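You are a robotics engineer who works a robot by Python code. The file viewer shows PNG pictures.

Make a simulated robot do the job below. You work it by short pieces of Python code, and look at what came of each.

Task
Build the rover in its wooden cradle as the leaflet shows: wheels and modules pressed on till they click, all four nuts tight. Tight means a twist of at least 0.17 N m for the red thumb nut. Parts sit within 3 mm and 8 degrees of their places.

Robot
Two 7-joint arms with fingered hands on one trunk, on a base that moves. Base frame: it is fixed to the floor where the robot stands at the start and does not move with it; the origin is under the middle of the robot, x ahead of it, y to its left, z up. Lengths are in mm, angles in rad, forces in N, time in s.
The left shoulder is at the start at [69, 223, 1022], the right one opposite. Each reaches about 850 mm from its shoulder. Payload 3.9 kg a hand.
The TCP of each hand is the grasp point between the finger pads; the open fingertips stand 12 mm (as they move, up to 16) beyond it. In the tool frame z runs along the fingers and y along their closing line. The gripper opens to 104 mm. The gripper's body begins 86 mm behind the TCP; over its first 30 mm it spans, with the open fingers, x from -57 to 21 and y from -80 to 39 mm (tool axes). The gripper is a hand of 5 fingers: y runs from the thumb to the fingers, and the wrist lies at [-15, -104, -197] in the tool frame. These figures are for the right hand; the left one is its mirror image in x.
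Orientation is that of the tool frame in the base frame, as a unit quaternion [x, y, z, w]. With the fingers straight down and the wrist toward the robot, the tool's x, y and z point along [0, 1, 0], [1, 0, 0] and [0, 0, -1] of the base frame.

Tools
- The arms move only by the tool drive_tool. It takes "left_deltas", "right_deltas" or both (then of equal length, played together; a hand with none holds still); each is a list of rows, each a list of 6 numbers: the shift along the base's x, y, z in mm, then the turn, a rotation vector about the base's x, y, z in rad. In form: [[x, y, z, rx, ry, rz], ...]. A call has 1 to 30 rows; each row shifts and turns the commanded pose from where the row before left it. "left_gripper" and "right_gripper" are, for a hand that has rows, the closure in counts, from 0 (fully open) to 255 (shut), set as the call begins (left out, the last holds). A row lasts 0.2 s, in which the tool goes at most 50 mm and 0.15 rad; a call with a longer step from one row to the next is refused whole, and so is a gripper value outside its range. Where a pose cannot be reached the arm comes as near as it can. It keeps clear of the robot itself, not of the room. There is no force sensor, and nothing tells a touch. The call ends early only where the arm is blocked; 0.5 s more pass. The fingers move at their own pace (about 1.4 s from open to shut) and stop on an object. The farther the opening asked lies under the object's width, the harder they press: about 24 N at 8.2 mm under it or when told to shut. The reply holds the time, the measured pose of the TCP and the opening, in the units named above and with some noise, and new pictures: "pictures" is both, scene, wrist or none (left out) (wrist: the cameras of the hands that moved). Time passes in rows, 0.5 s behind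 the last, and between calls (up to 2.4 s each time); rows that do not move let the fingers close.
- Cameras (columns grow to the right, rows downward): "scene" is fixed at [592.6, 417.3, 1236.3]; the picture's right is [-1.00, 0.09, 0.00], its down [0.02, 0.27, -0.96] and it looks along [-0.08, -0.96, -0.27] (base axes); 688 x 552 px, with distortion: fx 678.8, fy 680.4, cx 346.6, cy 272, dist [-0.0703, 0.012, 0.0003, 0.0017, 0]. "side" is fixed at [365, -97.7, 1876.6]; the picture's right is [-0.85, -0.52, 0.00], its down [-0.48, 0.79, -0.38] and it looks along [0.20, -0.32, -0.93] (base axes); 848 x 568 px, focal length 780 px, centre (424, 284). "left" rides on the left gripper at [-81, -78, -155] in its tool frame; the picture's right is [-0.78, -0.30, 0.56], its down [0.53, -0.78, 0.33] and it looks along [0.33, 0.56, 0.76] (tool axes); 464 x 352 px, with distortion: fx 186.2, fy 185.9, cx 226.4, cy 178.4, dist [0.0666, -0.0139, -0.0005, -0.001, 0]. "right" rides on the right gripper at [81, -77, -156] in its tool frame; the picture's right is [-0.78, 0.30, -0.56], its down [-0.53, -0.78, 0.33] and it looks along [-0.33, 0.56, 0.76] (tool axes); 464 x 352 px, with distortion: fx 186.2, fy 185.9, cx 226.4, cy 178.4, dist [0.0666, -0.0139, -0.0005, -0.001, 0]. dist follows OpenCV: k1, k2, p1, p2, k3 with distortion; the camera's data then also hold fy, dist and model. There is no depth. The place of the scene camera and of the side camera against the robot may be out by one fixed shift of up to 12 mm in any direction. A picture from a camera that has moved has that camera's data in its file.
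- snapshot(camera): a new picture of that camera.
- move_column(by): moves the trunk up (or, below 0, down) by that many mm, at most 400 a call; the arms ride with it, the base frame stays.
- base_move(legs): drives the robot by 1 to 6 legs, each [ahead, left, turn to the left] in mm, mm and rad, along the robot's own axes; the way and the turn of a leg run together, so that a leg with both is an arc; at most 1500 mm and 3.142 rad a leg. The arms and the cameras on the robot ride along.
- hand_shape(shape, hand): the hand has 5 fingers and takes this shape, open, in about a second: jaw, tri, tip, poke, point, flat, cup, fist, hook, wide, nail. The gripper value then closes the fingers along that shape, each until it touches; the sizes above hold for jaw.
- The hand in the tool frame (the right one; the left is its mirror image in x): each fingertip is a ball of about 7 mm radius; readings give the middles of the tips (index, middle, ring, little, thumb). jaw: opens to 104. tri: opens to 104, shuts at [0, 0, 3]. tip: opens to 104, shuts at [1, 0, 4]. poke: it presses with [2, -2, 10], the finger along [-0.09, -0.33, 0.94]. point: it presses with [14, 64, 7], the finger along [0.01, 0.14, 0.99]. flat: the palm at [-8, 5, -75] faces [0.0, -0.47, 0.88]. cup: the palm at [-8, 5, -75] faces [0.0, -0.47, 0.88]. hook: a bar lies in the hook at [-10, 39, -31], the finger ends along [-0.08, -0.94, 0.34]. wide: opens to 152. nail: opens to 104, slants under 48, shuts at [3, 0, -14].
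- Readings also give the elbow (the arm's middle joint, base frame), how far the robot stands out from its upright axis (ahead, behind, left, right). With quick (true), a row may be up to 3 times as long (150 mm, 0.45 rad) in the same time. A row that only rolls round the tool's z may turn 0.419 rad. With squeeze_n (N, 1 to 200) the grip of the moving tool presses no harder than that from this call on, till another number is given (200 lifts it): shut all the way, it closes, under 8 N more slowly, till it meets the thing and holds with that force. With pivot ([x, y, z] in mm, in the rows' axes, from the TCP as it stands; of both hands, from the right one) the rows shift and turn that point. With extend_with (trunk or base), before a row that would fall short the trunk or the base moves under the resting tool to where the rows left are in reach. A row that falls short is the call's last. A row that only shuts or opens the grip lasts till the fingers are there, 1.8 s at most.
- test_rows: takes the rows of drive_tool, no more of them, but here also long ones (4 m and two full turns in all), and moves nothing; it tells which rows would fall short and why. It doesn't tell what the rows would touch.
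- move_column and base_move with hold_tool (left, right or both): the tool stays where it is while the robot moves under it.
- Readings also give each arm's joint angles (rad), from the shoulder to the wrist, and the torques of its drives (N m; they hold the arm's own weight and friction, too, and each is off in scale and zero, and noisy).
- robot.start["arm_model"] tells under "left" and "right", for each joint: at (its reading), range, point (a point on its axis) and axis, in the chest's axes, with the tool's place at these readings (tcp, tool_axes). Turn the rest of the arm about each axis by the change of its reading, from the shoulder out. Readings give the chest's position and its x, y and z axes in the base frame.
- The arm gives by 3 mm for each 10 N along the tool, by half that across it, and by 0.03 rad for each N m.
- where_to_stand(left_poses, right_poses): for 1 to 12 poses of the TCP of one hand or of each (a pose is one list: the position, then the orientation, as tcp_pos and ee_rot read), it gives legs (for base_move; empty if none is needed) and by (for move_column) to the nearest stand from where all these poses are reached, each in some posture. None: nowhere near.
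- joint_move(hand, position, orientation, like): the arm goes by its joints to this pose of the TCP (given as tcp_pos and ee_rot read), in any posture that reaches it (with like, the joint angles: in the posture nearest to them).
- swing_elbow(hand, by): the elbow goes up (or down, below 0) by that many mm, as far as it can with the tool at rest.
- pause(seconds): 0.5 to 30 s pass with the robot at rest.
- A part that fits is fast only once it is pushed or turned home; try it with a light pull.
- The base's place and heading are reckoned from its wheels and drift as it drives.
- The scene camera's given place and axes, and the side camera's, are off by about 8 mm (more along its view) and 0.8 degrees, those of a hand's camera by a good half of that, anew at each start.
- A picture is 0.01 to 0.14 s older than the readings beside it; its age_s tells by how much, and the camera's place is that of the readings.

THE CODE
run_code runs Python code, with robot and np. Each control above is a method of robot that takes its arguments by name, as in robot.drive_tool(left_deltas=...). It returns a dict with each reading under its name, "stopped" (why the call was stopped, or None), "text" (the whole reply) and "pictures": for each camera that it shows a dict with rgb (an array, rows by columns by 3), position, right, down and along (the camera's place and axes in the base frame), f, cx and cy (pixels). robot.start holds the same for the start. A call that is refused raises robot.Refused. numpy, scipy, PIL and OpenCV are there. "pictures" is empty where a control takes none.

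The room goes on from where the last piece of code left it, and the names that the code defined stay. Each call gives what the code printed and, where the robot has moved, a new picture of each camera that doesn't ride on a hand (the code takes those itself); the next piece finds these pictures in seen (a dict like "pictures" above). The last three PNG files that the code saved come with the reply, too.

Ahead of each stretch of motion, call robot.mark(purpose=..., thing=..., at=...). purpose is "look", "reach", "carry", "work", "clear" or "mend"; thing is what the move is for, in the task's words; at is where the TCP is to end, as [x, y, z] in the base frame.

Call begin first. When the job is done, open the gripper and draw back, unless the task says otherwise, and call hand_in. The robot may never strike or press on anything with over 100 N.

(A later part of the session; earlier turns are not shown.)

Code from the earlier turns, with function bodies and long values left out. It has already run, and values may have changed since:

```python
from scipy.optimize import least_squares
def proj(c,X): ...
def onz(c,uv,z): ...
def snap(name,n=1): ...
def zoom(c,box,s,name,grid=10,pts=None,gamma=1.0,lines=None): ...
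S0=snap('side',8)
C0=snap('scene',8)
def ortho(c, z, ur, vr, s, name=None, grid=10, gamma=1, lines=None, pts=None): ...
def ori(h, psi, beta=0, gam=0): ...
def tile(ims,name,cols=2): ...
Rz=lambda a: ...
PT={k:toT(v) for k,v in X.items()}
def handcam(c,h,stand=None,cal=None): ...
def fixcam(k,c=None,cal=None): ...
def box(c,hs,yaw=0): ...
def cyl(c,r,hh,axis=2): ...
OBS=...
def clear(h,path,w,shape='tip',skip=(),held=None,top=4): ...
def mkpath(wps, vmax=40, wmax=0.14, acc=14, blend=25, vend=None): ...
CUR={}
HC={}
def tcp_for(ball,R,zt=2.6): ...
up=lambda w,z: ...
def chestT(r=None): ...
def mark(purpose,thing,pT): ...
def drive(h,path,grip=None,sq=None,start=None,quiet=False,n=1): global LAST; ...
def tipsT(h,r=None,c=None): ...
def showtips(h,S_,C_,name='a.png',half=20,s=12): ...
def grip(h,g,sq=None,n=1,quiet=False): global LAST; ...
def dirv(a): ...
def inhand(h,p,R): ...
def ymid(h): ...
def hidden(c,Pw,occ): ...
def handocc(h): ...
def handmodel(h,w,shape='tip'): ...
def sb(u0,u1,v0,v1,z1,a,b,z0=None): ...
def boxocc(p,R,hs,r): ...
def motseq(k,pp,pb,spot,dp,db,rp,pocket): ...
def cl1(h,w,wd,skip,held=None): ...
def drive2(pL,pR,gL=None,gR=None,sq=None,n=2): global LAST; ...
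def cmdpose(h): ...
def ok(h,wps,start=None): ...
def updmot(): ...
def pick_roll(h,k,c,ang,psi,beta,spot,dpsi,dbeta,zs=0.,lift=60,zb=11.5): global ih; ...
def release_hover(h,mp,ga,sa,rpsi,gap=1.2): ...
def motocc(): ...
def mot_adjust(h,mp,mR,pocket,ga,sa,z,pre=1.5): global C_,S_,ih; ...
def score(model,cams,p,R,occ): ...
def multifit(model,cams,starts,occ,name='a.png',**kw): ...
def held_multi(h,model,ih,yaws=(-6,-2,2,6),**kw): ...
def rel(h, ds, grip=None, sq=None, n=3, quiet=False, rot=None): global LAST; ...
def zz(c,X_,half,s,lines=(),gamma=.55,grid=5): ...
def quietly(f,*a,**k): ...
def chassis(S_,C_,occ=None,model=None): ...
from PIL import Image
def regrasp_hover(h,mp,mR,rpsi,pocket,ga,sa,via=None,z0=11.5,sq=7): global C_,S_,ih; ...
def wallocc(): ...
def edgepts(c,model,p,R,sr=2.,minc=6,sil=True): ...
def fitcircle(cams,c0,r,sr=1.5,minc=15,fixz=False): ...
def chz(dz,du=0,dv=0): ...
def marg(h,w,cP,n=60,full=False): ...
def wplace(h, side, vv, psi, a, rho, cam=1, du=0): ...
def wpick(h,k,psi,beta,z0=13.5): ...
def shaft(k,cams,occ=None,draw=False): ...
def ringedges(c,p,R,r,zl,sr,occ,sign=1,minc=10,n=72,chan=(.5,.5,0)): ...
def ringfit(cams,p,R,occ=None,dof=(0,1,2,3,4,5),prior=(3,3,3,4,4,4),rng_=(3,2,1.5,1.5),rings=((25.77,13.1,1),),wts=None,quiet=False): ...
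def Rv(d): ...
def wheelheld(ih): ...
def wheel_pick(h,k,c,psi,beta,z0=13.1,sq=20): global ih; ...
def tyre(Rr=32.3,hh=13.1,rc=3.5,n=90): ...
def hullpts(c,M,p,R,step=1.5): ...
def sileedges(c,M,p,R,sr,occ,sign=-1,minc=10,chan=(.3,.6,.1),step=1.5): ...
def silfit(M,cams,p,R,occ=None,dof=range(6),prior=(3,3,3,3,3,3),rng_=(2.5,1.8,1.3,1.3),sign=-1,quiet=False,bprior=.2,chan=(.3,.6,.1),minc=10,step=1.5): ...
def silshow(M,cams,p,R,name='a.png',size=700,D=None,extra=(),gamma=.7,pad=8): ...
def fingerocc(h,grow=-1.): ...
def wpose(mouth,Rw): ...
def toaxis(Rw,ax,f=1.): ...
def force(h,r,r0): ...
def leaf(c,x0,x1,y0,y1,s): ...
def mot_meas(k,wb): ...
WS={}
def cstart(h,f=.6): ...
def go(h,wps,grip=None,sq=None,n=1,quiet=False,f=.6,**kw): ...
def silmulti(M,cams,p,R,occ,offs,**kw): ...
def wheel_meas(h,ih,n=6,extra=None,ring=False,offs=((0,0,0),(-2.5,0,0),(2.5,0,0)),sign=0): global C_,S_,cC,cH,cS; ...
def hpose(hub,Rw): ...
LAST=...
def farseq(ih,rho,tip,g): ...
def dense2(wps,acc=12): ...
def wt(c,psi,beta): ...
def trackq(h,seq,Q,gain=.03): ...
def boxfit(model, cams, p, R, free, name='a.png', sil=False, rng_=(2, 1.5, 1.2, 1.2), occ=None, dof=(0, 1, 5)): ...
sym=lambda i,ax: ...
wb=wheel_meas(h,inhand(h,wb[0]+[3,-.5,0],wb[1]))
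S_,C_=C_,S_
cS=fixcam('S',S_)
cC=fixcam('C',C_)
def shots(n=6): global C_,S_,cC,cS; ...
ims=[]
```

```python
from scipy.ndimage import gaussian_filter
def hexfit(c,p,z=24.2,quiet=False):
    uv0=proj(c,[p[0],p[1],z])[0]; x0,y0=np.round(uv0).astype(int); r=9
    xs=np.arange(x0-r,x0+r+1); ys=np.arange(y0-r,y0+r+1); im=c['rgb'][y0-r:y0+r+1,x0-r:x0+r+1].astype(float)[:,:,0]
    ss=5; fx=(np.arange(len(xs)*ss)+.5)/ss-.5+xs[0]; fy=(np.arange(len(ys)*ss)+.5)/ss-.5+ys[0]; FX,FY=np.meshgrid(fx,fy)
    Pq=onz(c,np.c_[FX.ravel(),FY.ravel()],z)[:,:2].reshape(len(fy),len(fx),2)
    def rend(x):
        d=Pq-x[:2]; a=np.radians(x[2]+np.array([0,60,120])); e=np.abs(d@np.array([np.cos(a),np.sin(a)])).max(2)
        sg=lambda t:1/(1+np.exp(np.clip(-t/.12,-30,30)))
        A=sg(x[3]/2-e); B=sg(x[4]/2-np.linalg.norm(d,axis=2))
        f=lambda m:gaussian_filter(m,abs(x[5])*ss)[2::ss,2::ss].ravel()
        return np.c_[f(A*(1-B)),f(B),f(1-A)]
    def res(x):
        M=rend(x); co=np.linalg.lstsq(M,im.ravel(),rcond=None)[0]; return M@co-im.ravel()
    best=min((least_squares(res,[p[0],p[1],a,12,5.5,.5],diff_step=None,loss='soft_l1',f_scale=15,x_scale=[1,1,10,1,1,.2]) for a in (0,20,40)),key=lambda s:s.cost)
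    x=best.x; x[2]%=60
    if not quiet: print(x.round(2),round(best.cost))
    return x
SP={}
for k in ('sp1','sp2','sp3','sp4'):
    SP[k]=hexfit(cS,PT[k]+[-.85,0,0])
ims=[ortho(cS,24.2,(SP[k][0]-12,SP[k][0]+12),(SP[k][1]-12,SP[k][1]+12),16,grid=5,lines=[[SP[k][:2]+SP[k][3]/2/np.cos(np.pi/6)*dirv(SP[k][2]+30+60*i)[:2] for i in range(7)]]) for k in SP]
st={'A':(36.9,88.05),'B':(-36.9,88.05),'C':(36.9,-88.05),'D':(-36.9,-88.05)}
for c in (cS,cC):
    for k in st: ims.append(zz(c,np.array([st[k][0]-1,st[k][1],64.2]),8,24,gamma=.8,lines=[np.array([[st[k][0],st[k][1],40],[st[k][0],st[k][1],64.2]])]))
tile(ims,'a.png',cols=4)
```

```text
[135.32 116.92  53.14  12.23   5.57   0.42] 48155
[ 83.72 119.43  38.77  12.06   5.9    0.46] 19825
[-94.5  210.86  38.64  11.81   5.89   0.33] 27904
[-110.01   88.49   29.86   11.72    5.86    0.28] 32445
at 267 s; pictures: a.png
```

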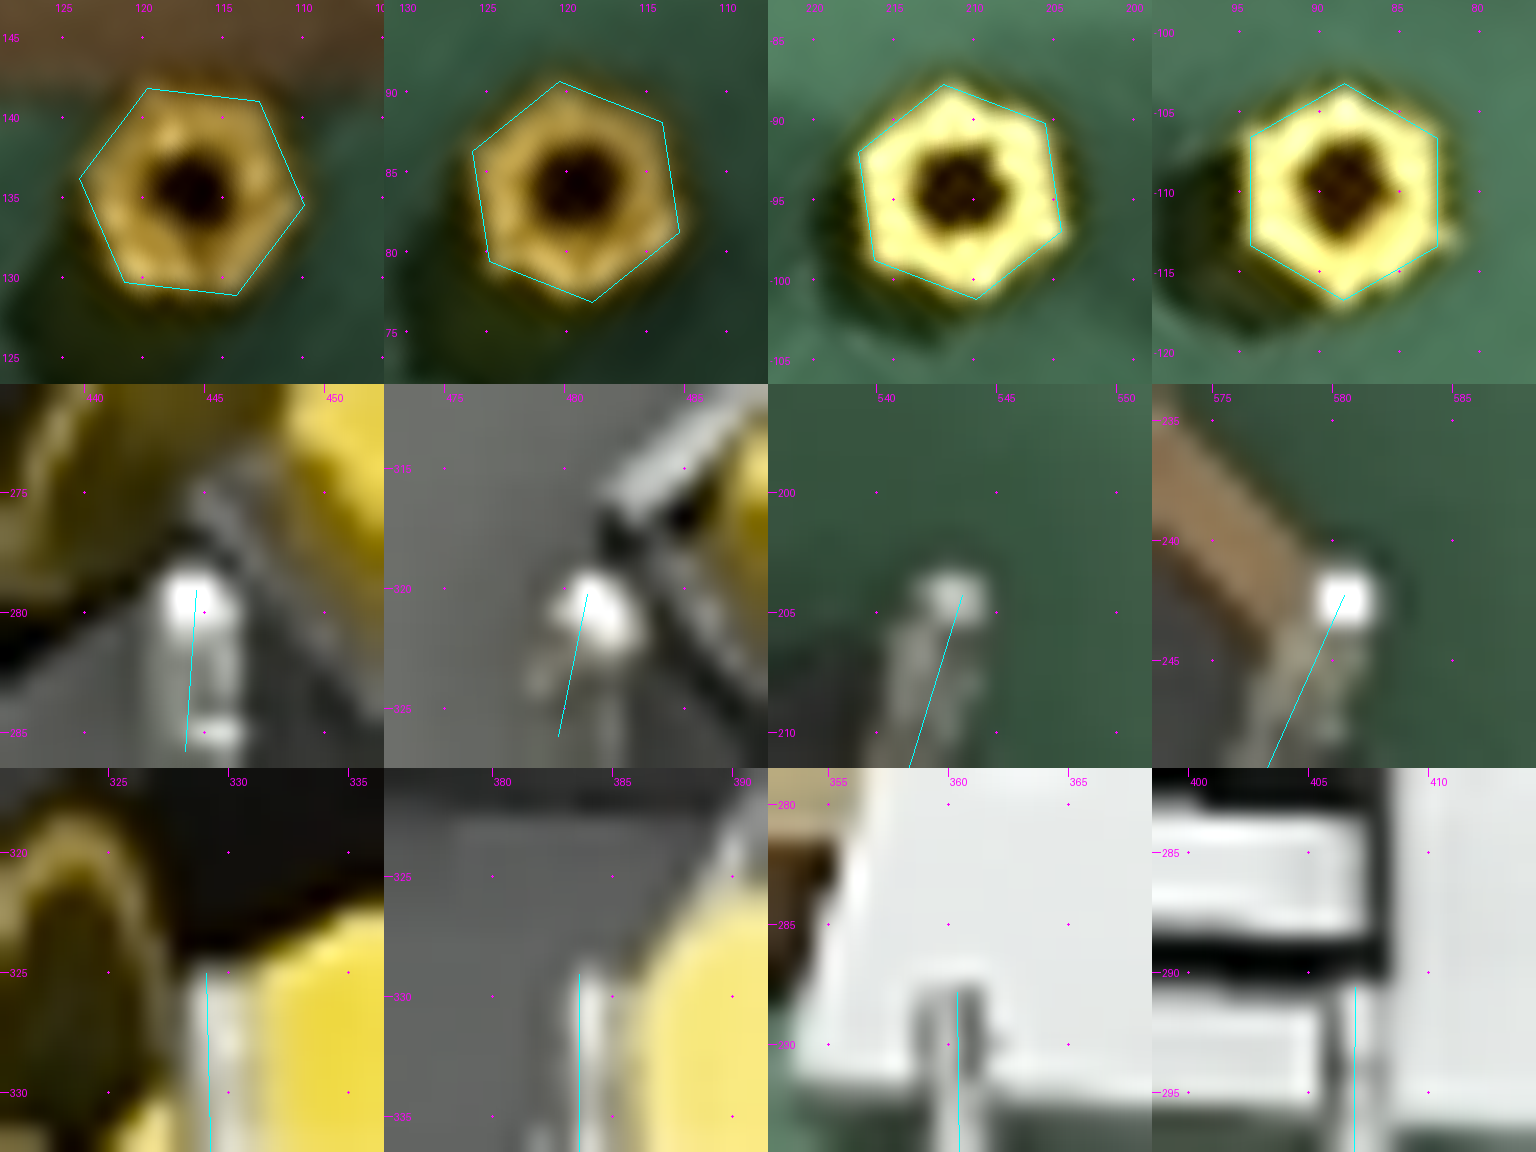

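```python
h='right'
print({k:OBS[k] for k in ('Mfl','Mfr','Mnl','Wnr','Wnl','Wfr','hwA','leaflet','sp1','bat')})
for k in SP: OBS[k]=cyl((SP[k][0],SP[k][1],12.1),6.9,12.1)
def hocc_at(w,wd,shape='tip'):
    S,t=handmodel(h,wd,shape); return np.c_[w[0]+S[:,:3]@w[1].T,S[:,3]]
def vis(w,wd,Pw,shape='tip'):
    o=hocc_at(w,wd,shape); return [int(100*(~hidden(c,Pw,o)).mean()) for c in (cS,cC)]
def sppts(x,y,z0):
    a=np.arange(0,6.28,.5); return np.array([[x+6.5*np.cos(t),y+6.5*np.sin(t),z] for t in a for z in (z0,z0+5)])
cP=chestT()
for k in ('sp2','sp1','sp3','sp4'):
    print(k)
    for psi in SP[k][2]+np.array([0,60,120]):
        for be in (-30,-15,0,15):
            w=tcp_for([SP[k][0],SP[k][1],18.5],ori(h,psi,be),3.3)
            print('  ',round(psi),be,clear(h,[w],26,skip=(k,'mat','table'),top=1),vis(w,26,sppts(*SP[k][:2],15)),marg(h,w,cP),marg(h,w,chz(200)))
```

```text
{'Mfl': ('b', array([39.3, 40.2, 36.2]), array([33. ,  9.5, 11.3]), array([[ 0., -1.,  0.],
       [ 1.,  0.,  0.],
       [ 0.,  0.,  1.]])), 'Mfr': ('b', array([ 39.2, -40.2,  36. ]), array([33. ,  9.5, 11.3]), array([[ 0.,  1.,  0.],
       [-1.,  0., -0.],
       [-0.,  0.,  1.]])), 'Mnl': ('b', array([-39.6,  40.2,  36. ]), array([33. ,  9.5, 11.3]), array([[ 0., -1.,  0.],
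       [ 1.,  0.,  0.],
       [ 0.,  0.,  1.]])), 'Wnr': ('c', array([-66. , -63.3,  35.5]), 32.5, 13, 0), 'Wnl': ('c', array([-66.8,  60.8,  35.5]), 32.5, 13, 0), 'Wfr': ('c', array([ 67.5, -63. ,  35.5]), 32.5, 13, 0), 'hwA': ('b', array([28., 62., 32.]), array([ 1.5, 14. ,  7.5]), array([[1., 0., 0.],
       [0., 1., 0.],
       [0., 0., 1.]])), 'leaflet': ('b', array([240., 276., 124.]), array([153., 210.,   2.]), array([[ 0.5 , -0.  , -0.87],
       [ 0.  ,  1.  , -0.  ],
       [ 0.87,  0.  ,  0.5 ]])), 'sp1': ('c', array([136.06, 116.11,  12.  ]), 7.5, 12.3, 2), 'bat': ('b', array([100. , 184. ,   8.5]), array([22.5, 45. ,  8.5]), array([[ 0.99, -0.16,  0.  ],
       [ 0.16,  0.99,  0.  ],
       [ 0.  ,  0.  ,  1.  ]]))}
sp2
   39 -30 [(-12.5, 'Wfl', 'fin', 0)] [100, 100] 0.7 0.51
   39 -15 [(-6.2, 'Wfl', 'fin', 0)] [100, 100] 0.65 0.5
   39 0 [(-1.6, 'Wfl', 'fin', 0)] [100, 100] 0.57 0.46
   39 15 [(-0.5, 'bat', 'tip', 0)] [0, 100] 0.47 0.38
   99 -30 [(-3.1, 'bat', 'tip', 0)] [100, 38] -34 -80
   99 -15 [(-3.1, 'bat', 'tip', 0)] [100, 34] 0.24 -43
   99 0 [(-3.1, 'bat', 'tip', 0)] [57, 23] 0.48 0
   99 15 [(-9.8, 'Wfl', 'fin', 0)] [0, 0] 0.6 0.43
   159 -30 [(-7.9, 'leaflet', 'wrist', 0)] [100, 23] -109 -160
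   159 -15 [(13.2, 'sp1', 'tip', 0)] [0, 96] -83 -111
   159 0 [(14.9, 'bat', 'tip', 0)] [0, 100] -43 -81
   159 15 [(13.3, 'studA', 'fin', 0)] [0, 100] 0 -48
sp1
   53 -30 [(-15.5, 'leaflet', 'palm', 0)] [100, 100] 0.47 -33
   53 -15 [(-1.5, 'leaflet', 'curl', 0)] [100, 100] 0.52 -3
   53 0 [(5.4, 'drv', 'tip', 0)] [100, 100] 0.52 0.32
   53 15 [(5.5, 'drv', 'tip', 0)] [11, 100] 0.5 0.35
   113 -30 [(-49.4, 'leaflet', 'wrist', 0)] [100, 15] -98 -123
   113 -15 [(-5.6, 'leaflet', 'wrist', 0)] [100, 0] -56 -102
   113 0 [(0.5, 'bat', 'tip', 0)] [34, 0] -11 -63
   113 15 [(0.5, 'bat', 'tip', 0)] [0, 11] 0.43 -20
   173 -30 [(-34.2, 'leaflet', 'wrist', 0)] [65, 0] -137 -184
   173 -15 [(-17.6, 'leaflet', 'wrist', 0)] [0, 100] -98 -161
   173 0 [(-6.9, 'leaflet', 'wrist', 0)] [0, 100] -81 -129
   173 15 [(-3.0, 'leaflet', 'wrist', 0)] [0, 100] -51 -91
sp3
   39 -30 [(-3.9, 'son', 'tip', 0)] [100, 100] 0.57 0.53
   39 -15 [(-0.3, 'son', 'tip', 0)] [100, 100] 0.45 0.44
   39 0 [(2.5, 'son', 'tip', 0)] [53, 100] 0.3 0.32
   39 15 [(4.1, 'son', 'tip', 0)] [0, 100] 0 0
   99 -30 [(-6.1, 'son', 'tip', 0)] [100, 30] 0.28 0
   99 -15 [(-6.4, 'son', 'tip', 0)] [100, 0] 0.36 0.25
   99 0 [(-6.7, 'son', 'tip', 0)] [0, 0] 0.41 0.35
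   99 15 [(-7.0, 'son', 'tip', 0)] [0, 23] 0.43 0.41
   159 -30 [(12.2, 'son', 'tip', 0)] [100, 0] -172 -150
   159 -15 [(12.0, 'son', 'tip', 0)] [19, 73] -81 -66
   159 0 [(11.8, 'son', 'tip', 0)] [0, 100] 0 -69
   159 15 [(9.9, 'son', 'tip', 0)] [0, 100] 0.3 0
sp4
   30 -30 [(-19.0, 'Wnl', 'curl', 0)] [100, 100] 0.28 0.59
   30 -15 [(-21.0, 'Wnl', 'curl', 0)] [100, 100] 0.27 0.54
   30 0 [(-9.2, 'Wnl', 'curl', 0)] [100, 100] 0.31 0.55
   30 15 [(1.6, 'Wnl', 'curl', 0)] [0, 100] 0.33 0.44
   90 -30 [(-11.3, 'Wnl', 'curl', 0)] [100, 30] 0.74 0.62
   90 -15 [(-6.2, 'Wnl', 'curl', 0)] [100, 26] 0.68 0.65
   90 0 [(0.8, 'Wnl', 'curl', 0)] [0, 0] 0.5 0.75
   90 15 [(12.8, 'Wnl', 'curl', 0)] [0, 0] 0.34 0.6
   150 -30 [(-11.6, 'Wnl', 'fin', 0)] [100, 0] 0.17 -25
   150 -15 [(-8.4, 'Wnl', 'fin', 0)] [0, 92] 0.38 0.28
   150 0 [(-4.0, 'Wnl', 'fin', 0)] [0, 100] 0.57 0.48
   150 15 [(-0.8, 'Wnl', 'fin', 0)] [0, 100] 0.72 0.64
at 267 s; pictures: none, as the robot has not moved
```

```python
for k in st:
    print(k)
    for psi in (30,45,60,75,90,105,120,135,150):
        s=''
        for be in (-30,-15,0,15):
            R=ori(h,psi,be)
            zmin=next((z for z in range(42,75) if clear(h,[tcp_for([*st[k],z],R,3.3)],17,skip=('stud'+k,),top=1)[0][0]>0.5),99)
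            w=tcp_for([*st[k],85],R,3.3)
            s+='| %3d z%d v%s m%s '%(be,zmin,vis(w,12,sppts(*st[k],65)),marg(h,w,cP,n=30))
        print('  ',psi,s)
```

```text
A
   30 | -30 z56 v[84, 100] m0.77 | -15 z56 v[80, 100] m0.74 |   0 z56 v[80, 100] m0.66 |  15 z56 v[30, 100] m0.53 
   45 | -30 z54 v[96, 100] m0.8 | -15 z53 v[92, 100] m0.73 |   0 z53 v[92, 100] m0.72 |  15 z53 v[38, 100] m0.61 
   60 | -30 z55 v[88, 100] m0.76 | -15 z55 v[88, 100] m0.76 |   0 z55 v[88, 100] m0.73 |  15 z55 v[30, 100] m0.64 
   75 | -30 z55 v[76, 100] m0.61 | -15 z55 v[76, 100] m0.67 |   0 z55 v[76, 100] m0.7 |  15 z55 v[0, 100] m0.73 
   90 | -30 z58 v[69, 100] m0.23 | -15 z55 v[69, 100] m0.56 |   0 z55 v[61, 100] m0.7 |  15 z55 v[0, 100] m0.76 
   105 | -30 z64 v[61, 96] m0.25 | -15 z59 v[61, 96] m0.48 |   0 z55 v[34, 96] m0.57 |  15 z55 v[0, 96] m0.75 
   120 | -30 z67 v[57, 100] m-15 | -15 z66 v[46, 100] m0.32 |   0 z64 v[0, 100] m0.55 |  15 z55 v[0, 100] m0.69 
   135 | -30 z71 v[53, 100] m-40 | -15 z70 v[23, 100] m0 |   0 z70 v[0, 100] m0.44 |  15 z70 v[0, 100] m0.62 
   150 | -30 z71 v[34, 100] m-61 | -15 z71 v[0, 100] m-15 |   0 z71 v[0, 100] m0.32 |  15 z71 v[0, 100] m0.54 
B
   30 | -30 z70 v[84, 100] m0.49 | -15 z70 v[84, 100] m0.48 |   0 z70 v[84, 100] m0.5 |  15 z70 v[0, 100] m0.46 
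   45 | -30 z70 v[84, 100] m0.63 | -15 z70 v[84, 100] m0.56 |   0 z70 v[84, 100] m0.52 |  15 z70 v[3, 100] m0.5 
   60 | -30 z55 v[76, 100] m0.8 | -15 z55 v[76, 100] m0.68 |   0 z63 v[76, 100] m0.57 |  15 z65 v[0, 100] m0.48 
   75 | -30 z55 v[73, 100] m0.76 | -15 z55 v[73, 100] m0.79 |   0 z55 v[69, 100] m0.58 |  15 z58 v[0, 100] m0.5 
   90 | -30 z55 v[65, 100] m0.62 | -15 z55 v[65, 100] m0.69 |   0 z55 v[38, 100] m0.75 |  15 z55 v[0, 100] m0.56 
   105 | -30 z55 v[61, 96] m0.52 | -15 z55 v[61, 96] m0.64 |   0 z55 v[0, 96] m0.64 |  15 z55 v[0, 96] m0.4 
   120 | -30 z55 v[57, 100] m0.37 | -15 z55 v[38, 100] m0.53 |   0 z55 v[0, 100] m0.66 |  15 z55 v[0, 100] m0.76 
   135 | -30 z53 v[53, 100] m0 | -15 z53 v[0, 100] m0.41 |   0 z53 v[0, 100] m0.53 |  15 z53 v[0, 100] m0.73 
   150 | -30 z54 v[38, 100] m-2 | -15 z54 v[0, 100] m0.27 |   0 z54 v[0, 100] m0.49 |  15 z54 v[0, 100] m0.66 
C
   30 | -30 z71 v[100, 100] m0.66 | -15 z71 v[100, 100] m0.56 |   0 z71 v[100, 100] m0.48 |  15 z71 v[100, 100] m0.42 
   45 | -30 z69 v[92, 100] m0.77 | -15 z69 v[92, 100] m0.68 |   0 z69 v[92, 100] m0.54 |  15 z69 v[92, 100] m0.42 
   60 | -30 z67 v[73, 100] m0.79 | -15 z64 v[73, 100] m0.5 |   0 z61 v[73, 100] m0.64 |  15 z55 v[57, 100] m0.47 
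   75 | -30 z61 v[65, 100] m0.62 | -15 z55 v[65, 100] m0.54 |   0 z55 v[65, 100] m0.61 |  15 z55 v[15, 100] m0.54 
   90 | -30 z55 v[53, 100] m0.46 | -15 z55 v[53, 100] m0.7 |   0 z55 v[50, 100] m0.85 |  15 z55 v[0, 100] m0.64 
   105 | -30 z55 v[42, 100] m0.36 | -15 z55 v[42, 100] m0.58 |   0 z55 v[3, 100] m0.8 |  15 z55 v[0, 100] m0.76 
   120 | -30 z55 v[19, 100] m0.2 | -15 z55 v[7, 100] m0.32 |   0 z55 v[0, 100] m0.49 |  15 z55 v[0, 100] m0.75 
   135 | -30 z53 v[7, 100] m-5 | -15 z53 v[0, 100] m0.3 |   0 z53 v[0, 100] m0.23 |  15 z53 v[0, 100] m0.69 
   150 | -30 z58 v[0, 100] m-17 | -15 z58 v[0, 100] m0.17 |   0 z57 v[0, 100] m0.31 |  15 z57 v[0, 100] m0.51 
D
   30 | -30 z58 v[96, 100] m0.37 | -15 z59 v[96, 100] m0.28 |   0 z59 v[96, 100] m0.21 |  15 z59 v[96, 100] m0.16 
   45 | -30 z54 v[80, 100] m0.52 | -15 z54 v[80, 100] m0.29 |   0 z54 v[80, 100] m0.27 |  15 z54 v[69, 100] m0.16 
   60 | -30 z56 v[69, 100] m0.68 | -15 z56 v[69, 100] m0.51 |   0 z56 v[69, 100] m0.35 |  15 z56 v[23, 100] m0.2 
   75 | -30 z56 v[61, 100] m0.7 | -15 z56 v[61, 100] m0.64 |   0 z56 v[57, 100] m0.45 |  15 z56 v[0, 100] m0.26 
   90 | -30 z56 v[50, 100] m0.57 | -15 z56 v[50, 100] m0.59 |   0 z56 v[30, 100] m0.56 |  15 z56 v[0, 100] m0.35 
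   105 | -30 z56 v[38, 100] m0.55 | -15 z56 v[30, 100] m0.41 |   0 z58 v[0, 100] m0.5 |  15 z64 v[0, 100] m0.46 
   120 | -30 z57 v[23, 100] m0.29 | -15 z66 v[0, 100] m0.57 |   0 z67 v[0, 100] m0.77 |  15 z69 v[0, 100] m0.57 
   135 | -30 z71 v[7, 100] m0.0 | -15 z71 v[0, 100] m0.39 |   0 z71 v[0, 100] m0.54 |  15 z71 v[0, 100] m0.69 
   150 | -30 z72 v[0, 100] m0.24 | -15 z72 v[0, 100] m0.18 |   0 z72 v[0, 100] m0.4 |  15 z72 v[7, 100] m0.67
at 267 s; pictures: none, as the robot has not moved
```

```python
ims=[ortho(cS,17,(65,135),(130,240),8,grid=10,gamma=.8), zz(cC,np.array([99,184,8]),34,12,gamma=.7,grid=10)]
tile(ims,'a.png',cols=2)
ortho(cS,33.4,(-40,40),(-60,60),10,'b.png',grid=10,gamma=.7)
```

```text
at 267 s; pictures: a.png, b.png
```

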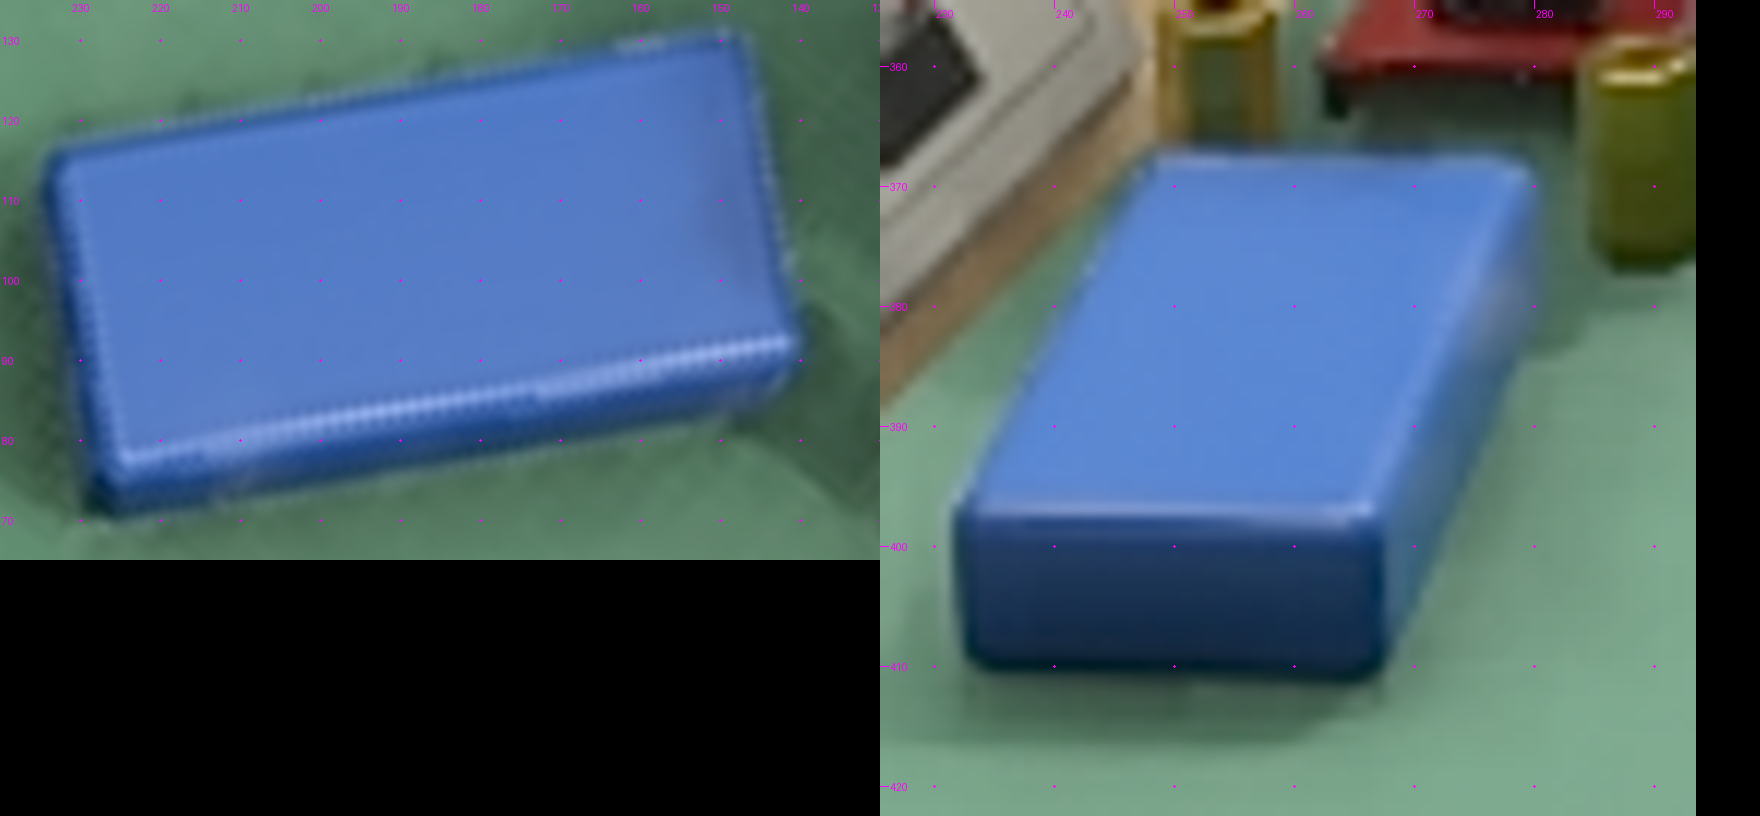

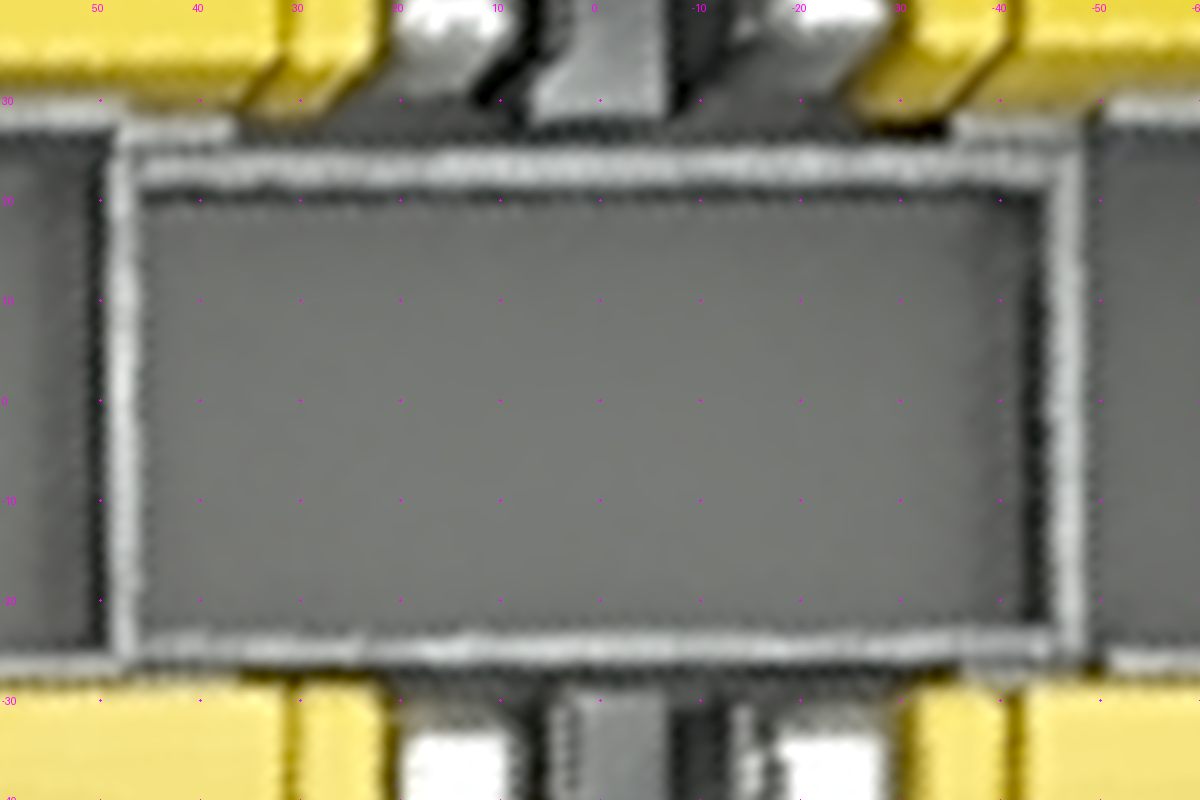

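```python
def rbox(hs,r,n=40):
    d=np.random.default_rng(0).normal(size=(300,3)); d/=np.linalg.norm(d,axis=1)[:,None]; d=np.vstack([d,np.eye(3),-np.eye(3)]); d=np.abs(d)[np.r_[0:n,300:303]]
    return np.vstack([(np.array(hs)-r+d*r)*s for s in np.array(np.meshgrid([1,-1],[1,-1],[1,-1])).reshape(3,-1).T])
def bluecam(c):
    c=dict(c); im=c['rgb'].astype(float); b=np.clip((im[:,:,2]-im[:,:,1])/(im.sum(2)+30)*900+90,0,255); c['rgb']=np.dstack([b]*3); return c
best=[]
for W in (42,43,44):
  for L in (88,89,90):
    for H in (17,18,19):
        M=rbox((W/2,L/2,H/2),2.5); p,R=silfit(M,[cS,cC],(101,187,H/2),Rz(np.radians(9)),dof=(0,1,5),sign=0,quiet=True,bprior=.01,minc=8); best.append((round(silfit.cost,1),W,L,H,p.round(2),np.degrees(np.arctan2(R[1,0],R[0,0])).round(2)))
best.sort(key=lambda x:x[0]); print(*best[:6],sep='\n')
_,W,L,H,p,yw=best[0]; BAT=rbox((W/2,L/2,H/2),2.5); bp=(p,Rz(np.radians(yw))); silshow(BAT,[cS,cC],*bp)
print(chassis(S_,C_,handocc(h)))
```

```text
(np.float64(41.0), 44, 90, 19, array([103.33, 183.93,   9.5 ]), np.float64(10.04))
(np.float64(44.8), 43, 90, 19, array([103.3 , 184.01,   9.5 ]), np.float64(9.94))
(np.float64(44.8), 44, 88, 18, array([103.27, 185.12,   9.  ]), np.float64(10.13))
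(np.float64(45.6), 44, 88, 17, array([103.44, 184.98,   8.5 ]), np.float64(10.38))
(np.float64(46.3), 44, 90, 17, array([103.71, 183.68,   8.5 ]), np.float64(10.4))
(np.float64(46.4), 43, 89, 19, array([103.36, 183.99,   9.5 ]), np.float64(9.92))
chassis [-0.5   0.44  0.  ] 0.34 base [-0.27 -0.03  0.  ]
(array([-0.5 ,  0.44,  0.  ]), array([[ 1.  , -0.01,  0.  ],
       [ 0.01,  1.  ,  0.  ],
       [ 0.  ,  0.  ,  1.  ]]))
at 267 s; pictures: a.png
```

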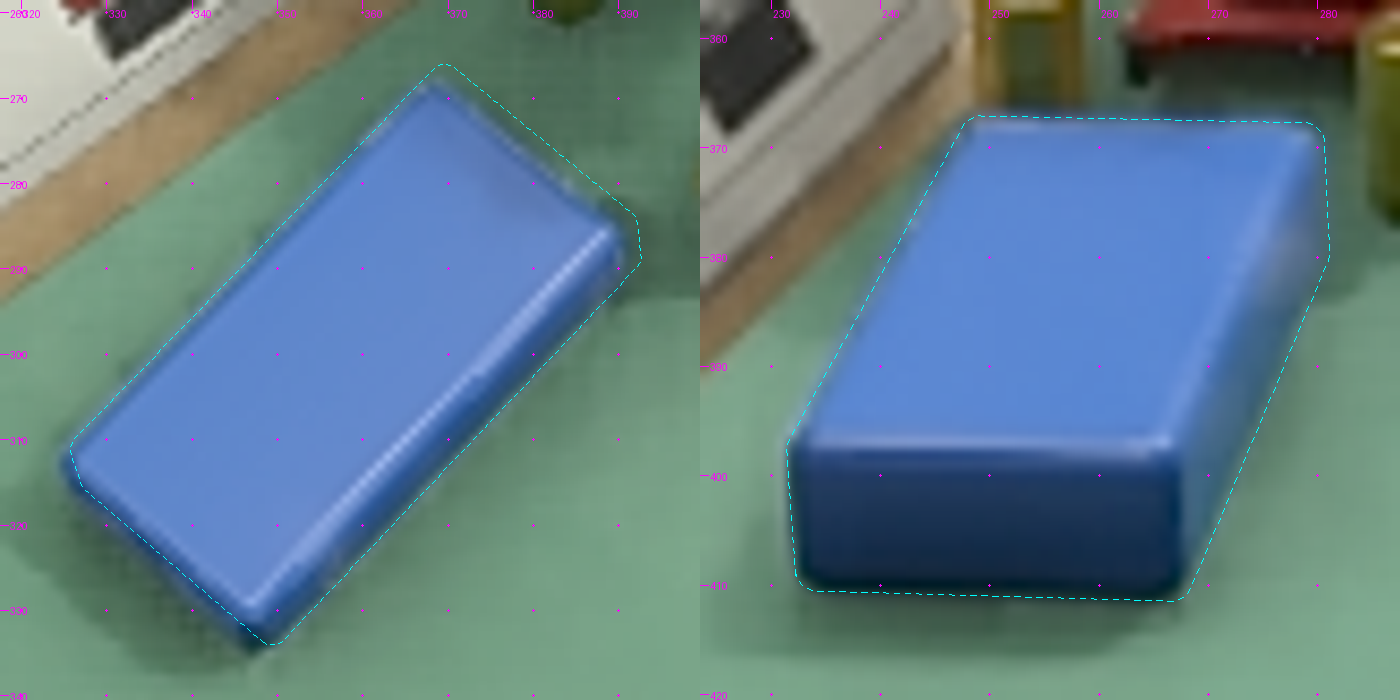

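```python
def chancam(c,wv,off=128):
    c=dict(c); b=np.clip(c['rgb'].astype(float)@np.array(wv,float)+off,0,255); c['rgb']=np.dstack([b]*3); return c
def silscore(M,cams,p,R,occ=None,sign=1):
    sc=0;n=0
    for c in cams:
        d=sileedges(c,M,p,R,1.2,occ,sign,6)
        if len(d[0]): sc+=(np.exp(-(((proj(c,p+d[0]@R.T)-d[1])*d[2]).sum(1)/.4)**2)).sum()
    return sc
cb=[chancam(c,(0,-1.3,1.3)) for c in (cS,cC)]
best=[]
for W in (40,41,42,43):
  for L in (86,87,88,89):
    for H in (17,18,19):
        M=rbox((W/2,L/2,H/2),2.5); p,R=silfit(M,cb,(103,186,H/2),Rz(np.radians(9.6)),dof=(0,1,5),sign=1,quiet=True,bprior=.01,minc=8); best.append((round(silscore(M,cb,p,R),1),W,L,H,p.round(2),np.degrees(np.arctan2(R[1,0],R[0,0])).round(2)))
best.sort(key=lambda x:-x[0]); print(*best[:8],sep='\n')
_,W,L,H,p,yw=best[0]; BAT=rbox((W/2,L/2,H/2),2.5); bp=(p,Rz(np.radians(yw))); silshow(BAT,[cS,cC],*bp)
```

```text
(np.float64(194.8), 43, 87, 19, array([103.23, 185.81,   9.5 ]), np.float64(9.92))
(np.float64(188.4), 43, 88, 19, array([103.2 , 185.95,   9.5 ]), np.float64(9.95))
(np.float64(188.2), 43, 86, 19, array([103.31, 185.45,   9.5 ]), np.float64(9.85))
(np.float64(185.3), 43, 87, 18, array([103.5 , 185.67,   9.  ]), np.float64(10.02))
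(np.float64(180.3), 43, 88, 18, array([103.47, 185.84,   9.  ]), np.float64(10.03))
(np.float64(179.5), 43, 89, 19, array([103.28, 185.55,   9.5 ]), np.float64(9.97))
(np.float64(178.2), 43, 86, 18, array([103.58, 185.24,   9.  ]), np.float64(9.98))
(np.float64(174.0), 42, 87, 19, array([103.33, 185.8 ,   9.5 ]), np.float64(9.93))
at 267 s; pictures: a.png
```

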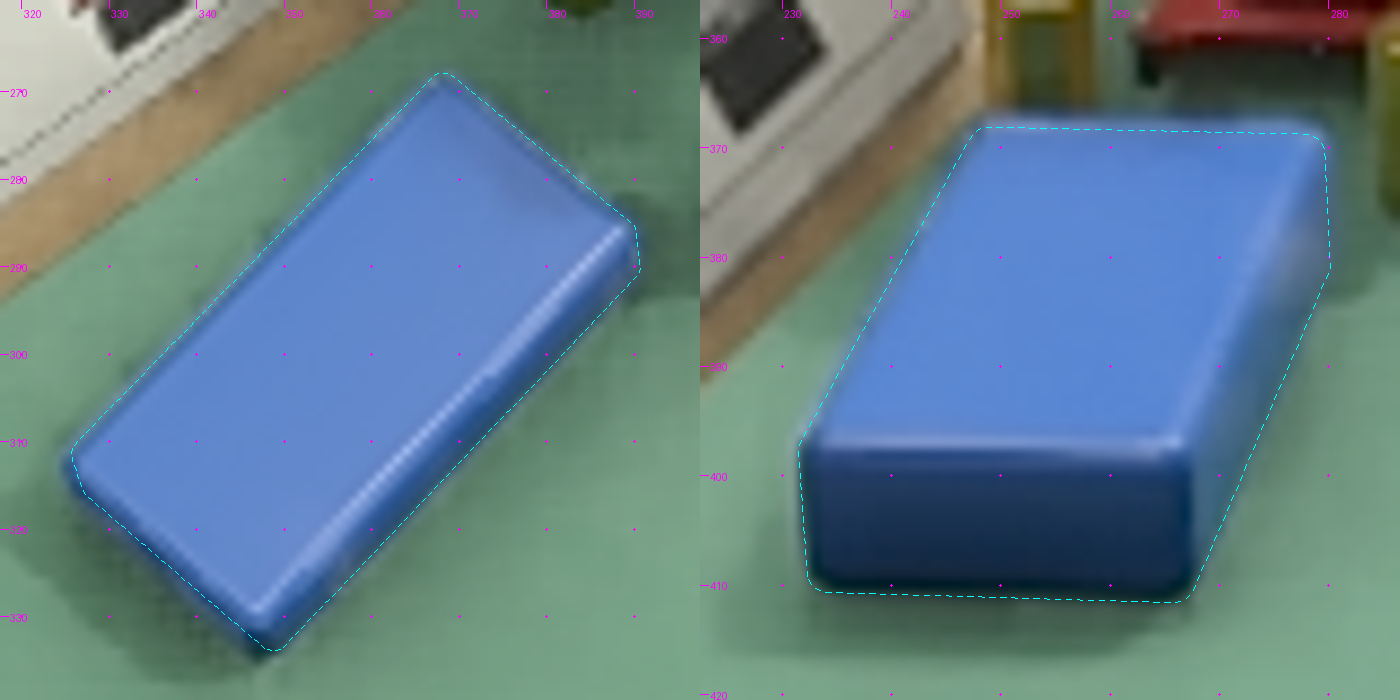

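```python
bp=(np.array([103.3,186.1,9.4]),Rz(np.radians(10))); BAT=rbox((21.4,43.8,9.4),2.5); OBS['bat']=box(bp[0],(21.5,44,9.4),10)
w0=CUR[h]
for be in (-8,0,8):
    wg=tcp_for([103.3,186.1,13.2],ori(h,100,be),3.3)
    print(be,marg(h,wg,chestT()),clear(h,[wg],102,skip=('mat','table')),vis(tcp_for([0,0,60],ori(h,90,be),3.3),88,np.array([[x,y,z] for x in (-21,21) for y in range(-44,45,8) for z in (45,63)])))
wg=tcp_for([103.3,186.1,13.2],ori(h,100,0),3.3)
seq=[(w0[0]+[5,0,42],w0[1]),(np.array([88,130,92.]),ori(h,96,-10)),up(wg,52),up(wg,22)]
path=[w0,w0]+mkpath([w0]+seq)
print(len(path),ok(h,path),clear(h,path[3:],102,skip=('mat','table')),clear(h,path[3:],78,skip=('mat','table')))
print(trackq(h,[w0]+seq+[wg],LAST['right_joint angles'])[1].min(0).round(2))
```

```text
-8 -20 [(4.6, 'bat', 'tip', 0), (10.3, 'sp1', 'tip', 0), (16.8, 'sp2', 'tip', 0), (30.4, 'drv', 'tip', 0)] [66, 72]
0 0 [(4.6, 'bat', 'tip', 0), (10.5, 'sp1', 'tip', 0), (16.5, 'sp2', 'tip', 0), (30.3, 'drv', 'tip', 0)] [58, 79]
8 0.28 [(4.6, 'bat', 'tip', 0), (10.6, 'sp1', 'tip', 0), (14.9, 'sp2', 'tip', 0), (30.3, 'drv', 'tip', 0)] [58, 85]
11 True [(9.7, 'Wfl', 'tip', 2), (14.0, 'sp1', 'tip', 7), (14.6, 'bat', 'tip', 7), (19.4, 'sp2', 'tip', 7)] [(6.5, 'Wfl', 'tip', 1), (9.5, 'bat', 'tip', 7), (21.4, 'Mfl', 'tip', 0), (21.8, 'sp1', 'tip', 7)]
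[1.37 0.14 1.15 0.45 0.8  0.44 1.9 ]
at 267 s; pictures: scene, side
```

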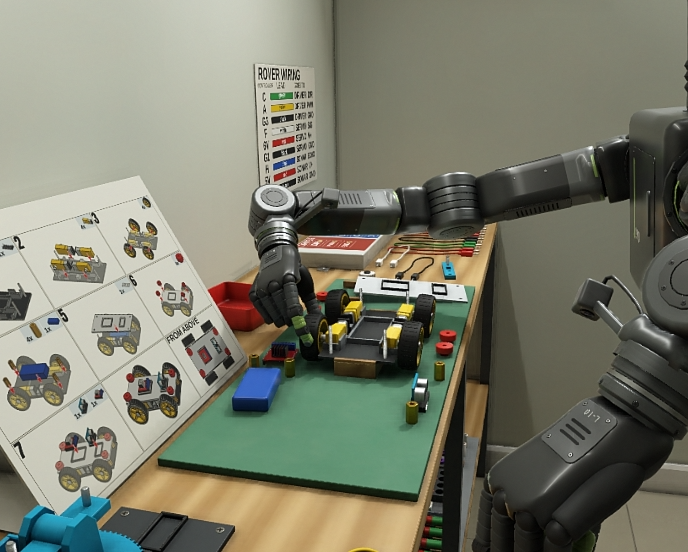

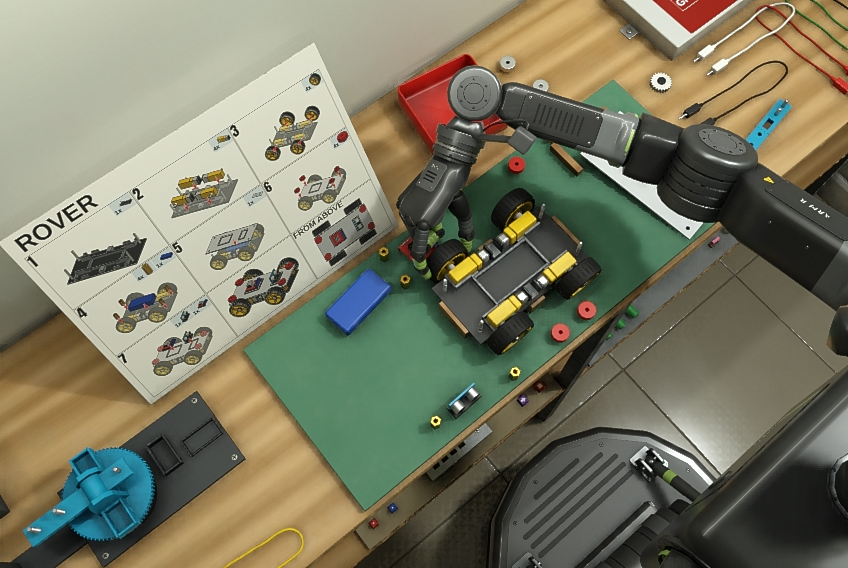

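```python
wg=tcp_for([103.3,186.1,13.2],ori(h,100,10),3.3)
seq=[(w0[0]+[5,0,42],w0[1]),(np.array([86,130,92.]),ori(h,96,-5)),up(wg,52),up(wg,17)]
path=[w0,w0]+mkpath([w0]+seq)
print(ok(h,path+[wg]),clear(h,path[3:],102,skip=('mat','table')),trackq(h,[w0]+seq+[wg],LAST['right_joint angles'])[1].min(0).round(2))
mark('reach','battery',wg[0])
drive(h,path,grip=0,start=cstart(h,1.),n=4)
shots(); showtips(h,S_,C_); print(tipsT(h))
```

```text
True [(8.4, 'Wfl', 'tip', 2), (11.0, 'bat', 'tip', 8), (11.9, 'sp1', 'tip', 8), (17.4, 'sp2', 'tip', 8)] [1.39 0.3  1.18 0.68 0.8  0.44 2.06]
right t 270.0 at [102.8 185.3  32.3] err [ 0.09 -0.71 -1.18] [-0.05 -0.1  -0.16] w 90.6 idx [ 0.2 57.9  1.5] th [  0.1 -60.4   1. ] q [ 1.55 -0.1  -1.48  0.89  1.8  -1.02 -0.92]
[328.2 325.6] [387.7 264.1] [245.8 393.3] [266.1 353.9] [241.  169.8] [207.6 271.3] 
[[ 93.   242.34  30.69]
 [113.22 125.79  31.34]]
at 272 s; pictures: scene, side, a.png
```

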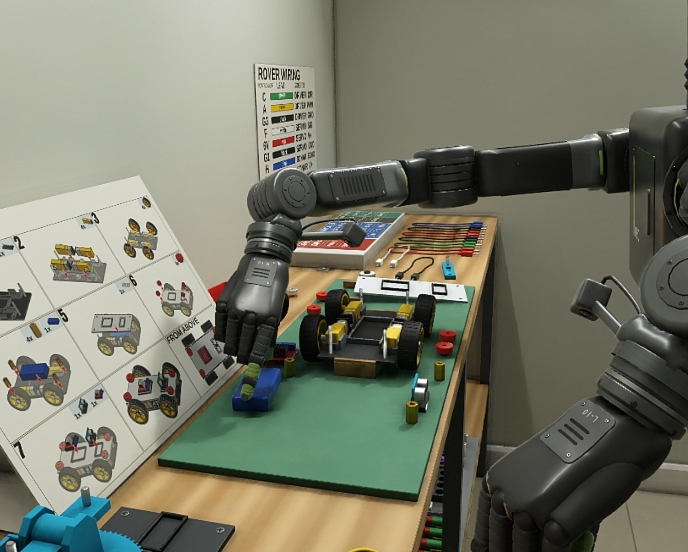

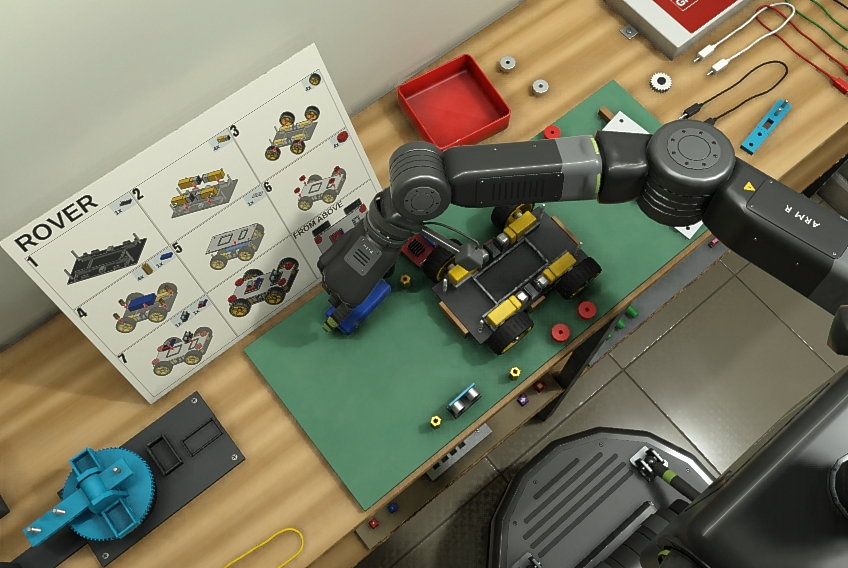

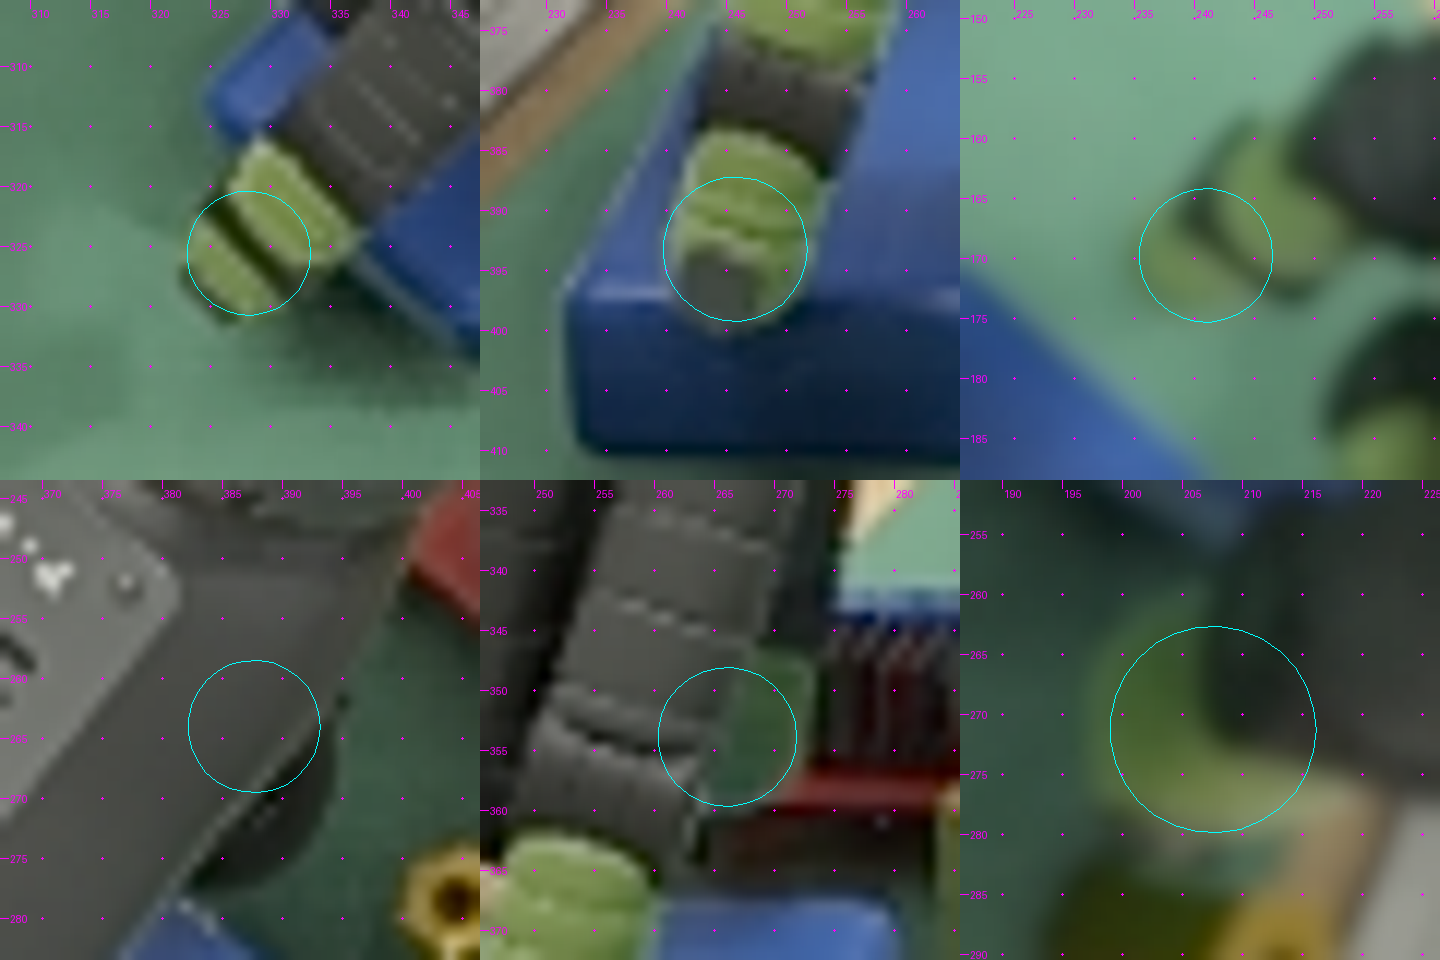

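```python
rel(h,[(0,1.5,-8),(0,0,-6),(0,0,-3)],quiet=True)
print(tipsT(h))
r=grip(h,255,sq=15,n=3); print(tipsT(h))
shots(4)
pb=silfit(BAT,[chancam(c,(0,-1.3,1.3)) for c in (cS,cC)],*bp,occ=handocc(h),dof=(0,1,5),sign=1,minc=8)
ihb=inhand(h,*pb); print(ihb[0])
print(chassis(S_,C_,handocc(h)))
silshow(BAT,[cS,cC,handcam(HC[h],h)],*pb)
```

```text
[[ 94.38 245.74  14.97]
 [114.8  129.21  15.7 ]]
right t 277.0 at [104.2 188.7  16.6] err [1.5  1.15 0.19] [-0.07 -0.04 -0.07] w 84.6 idx [ 0.7 48.8  4.7] th [ -0.5 -50.4   3. ] q [ 1.52 -0.11 -1.48  0.86  1.79 -1.   -0.94]
[[ 95.95 236.74  11.83]
 [113.93 139.18  13.84]]
sil [103.32 185.09   9.4 ] shift [ 0.02 -1.01  0.  ] axis [0. 0. 1.] n [59, 69] med 0.2 bias [-0.03  0.21]
[ 2.76 -3.34  6.87]
chassis [-0.44  0.41  0.  ] 0.29 base [-0.27 -0.03  0.  ]
(array([-0.44,  0.41,  0.  ]), array([[ 1.  , -0.01,  0.  ],
       [ 0.01,  1.  ,  0.  ],
       [ 0.  ,  0.  ,  1.  ]]))
at 277 s; pictures: scene, side, a.png
```

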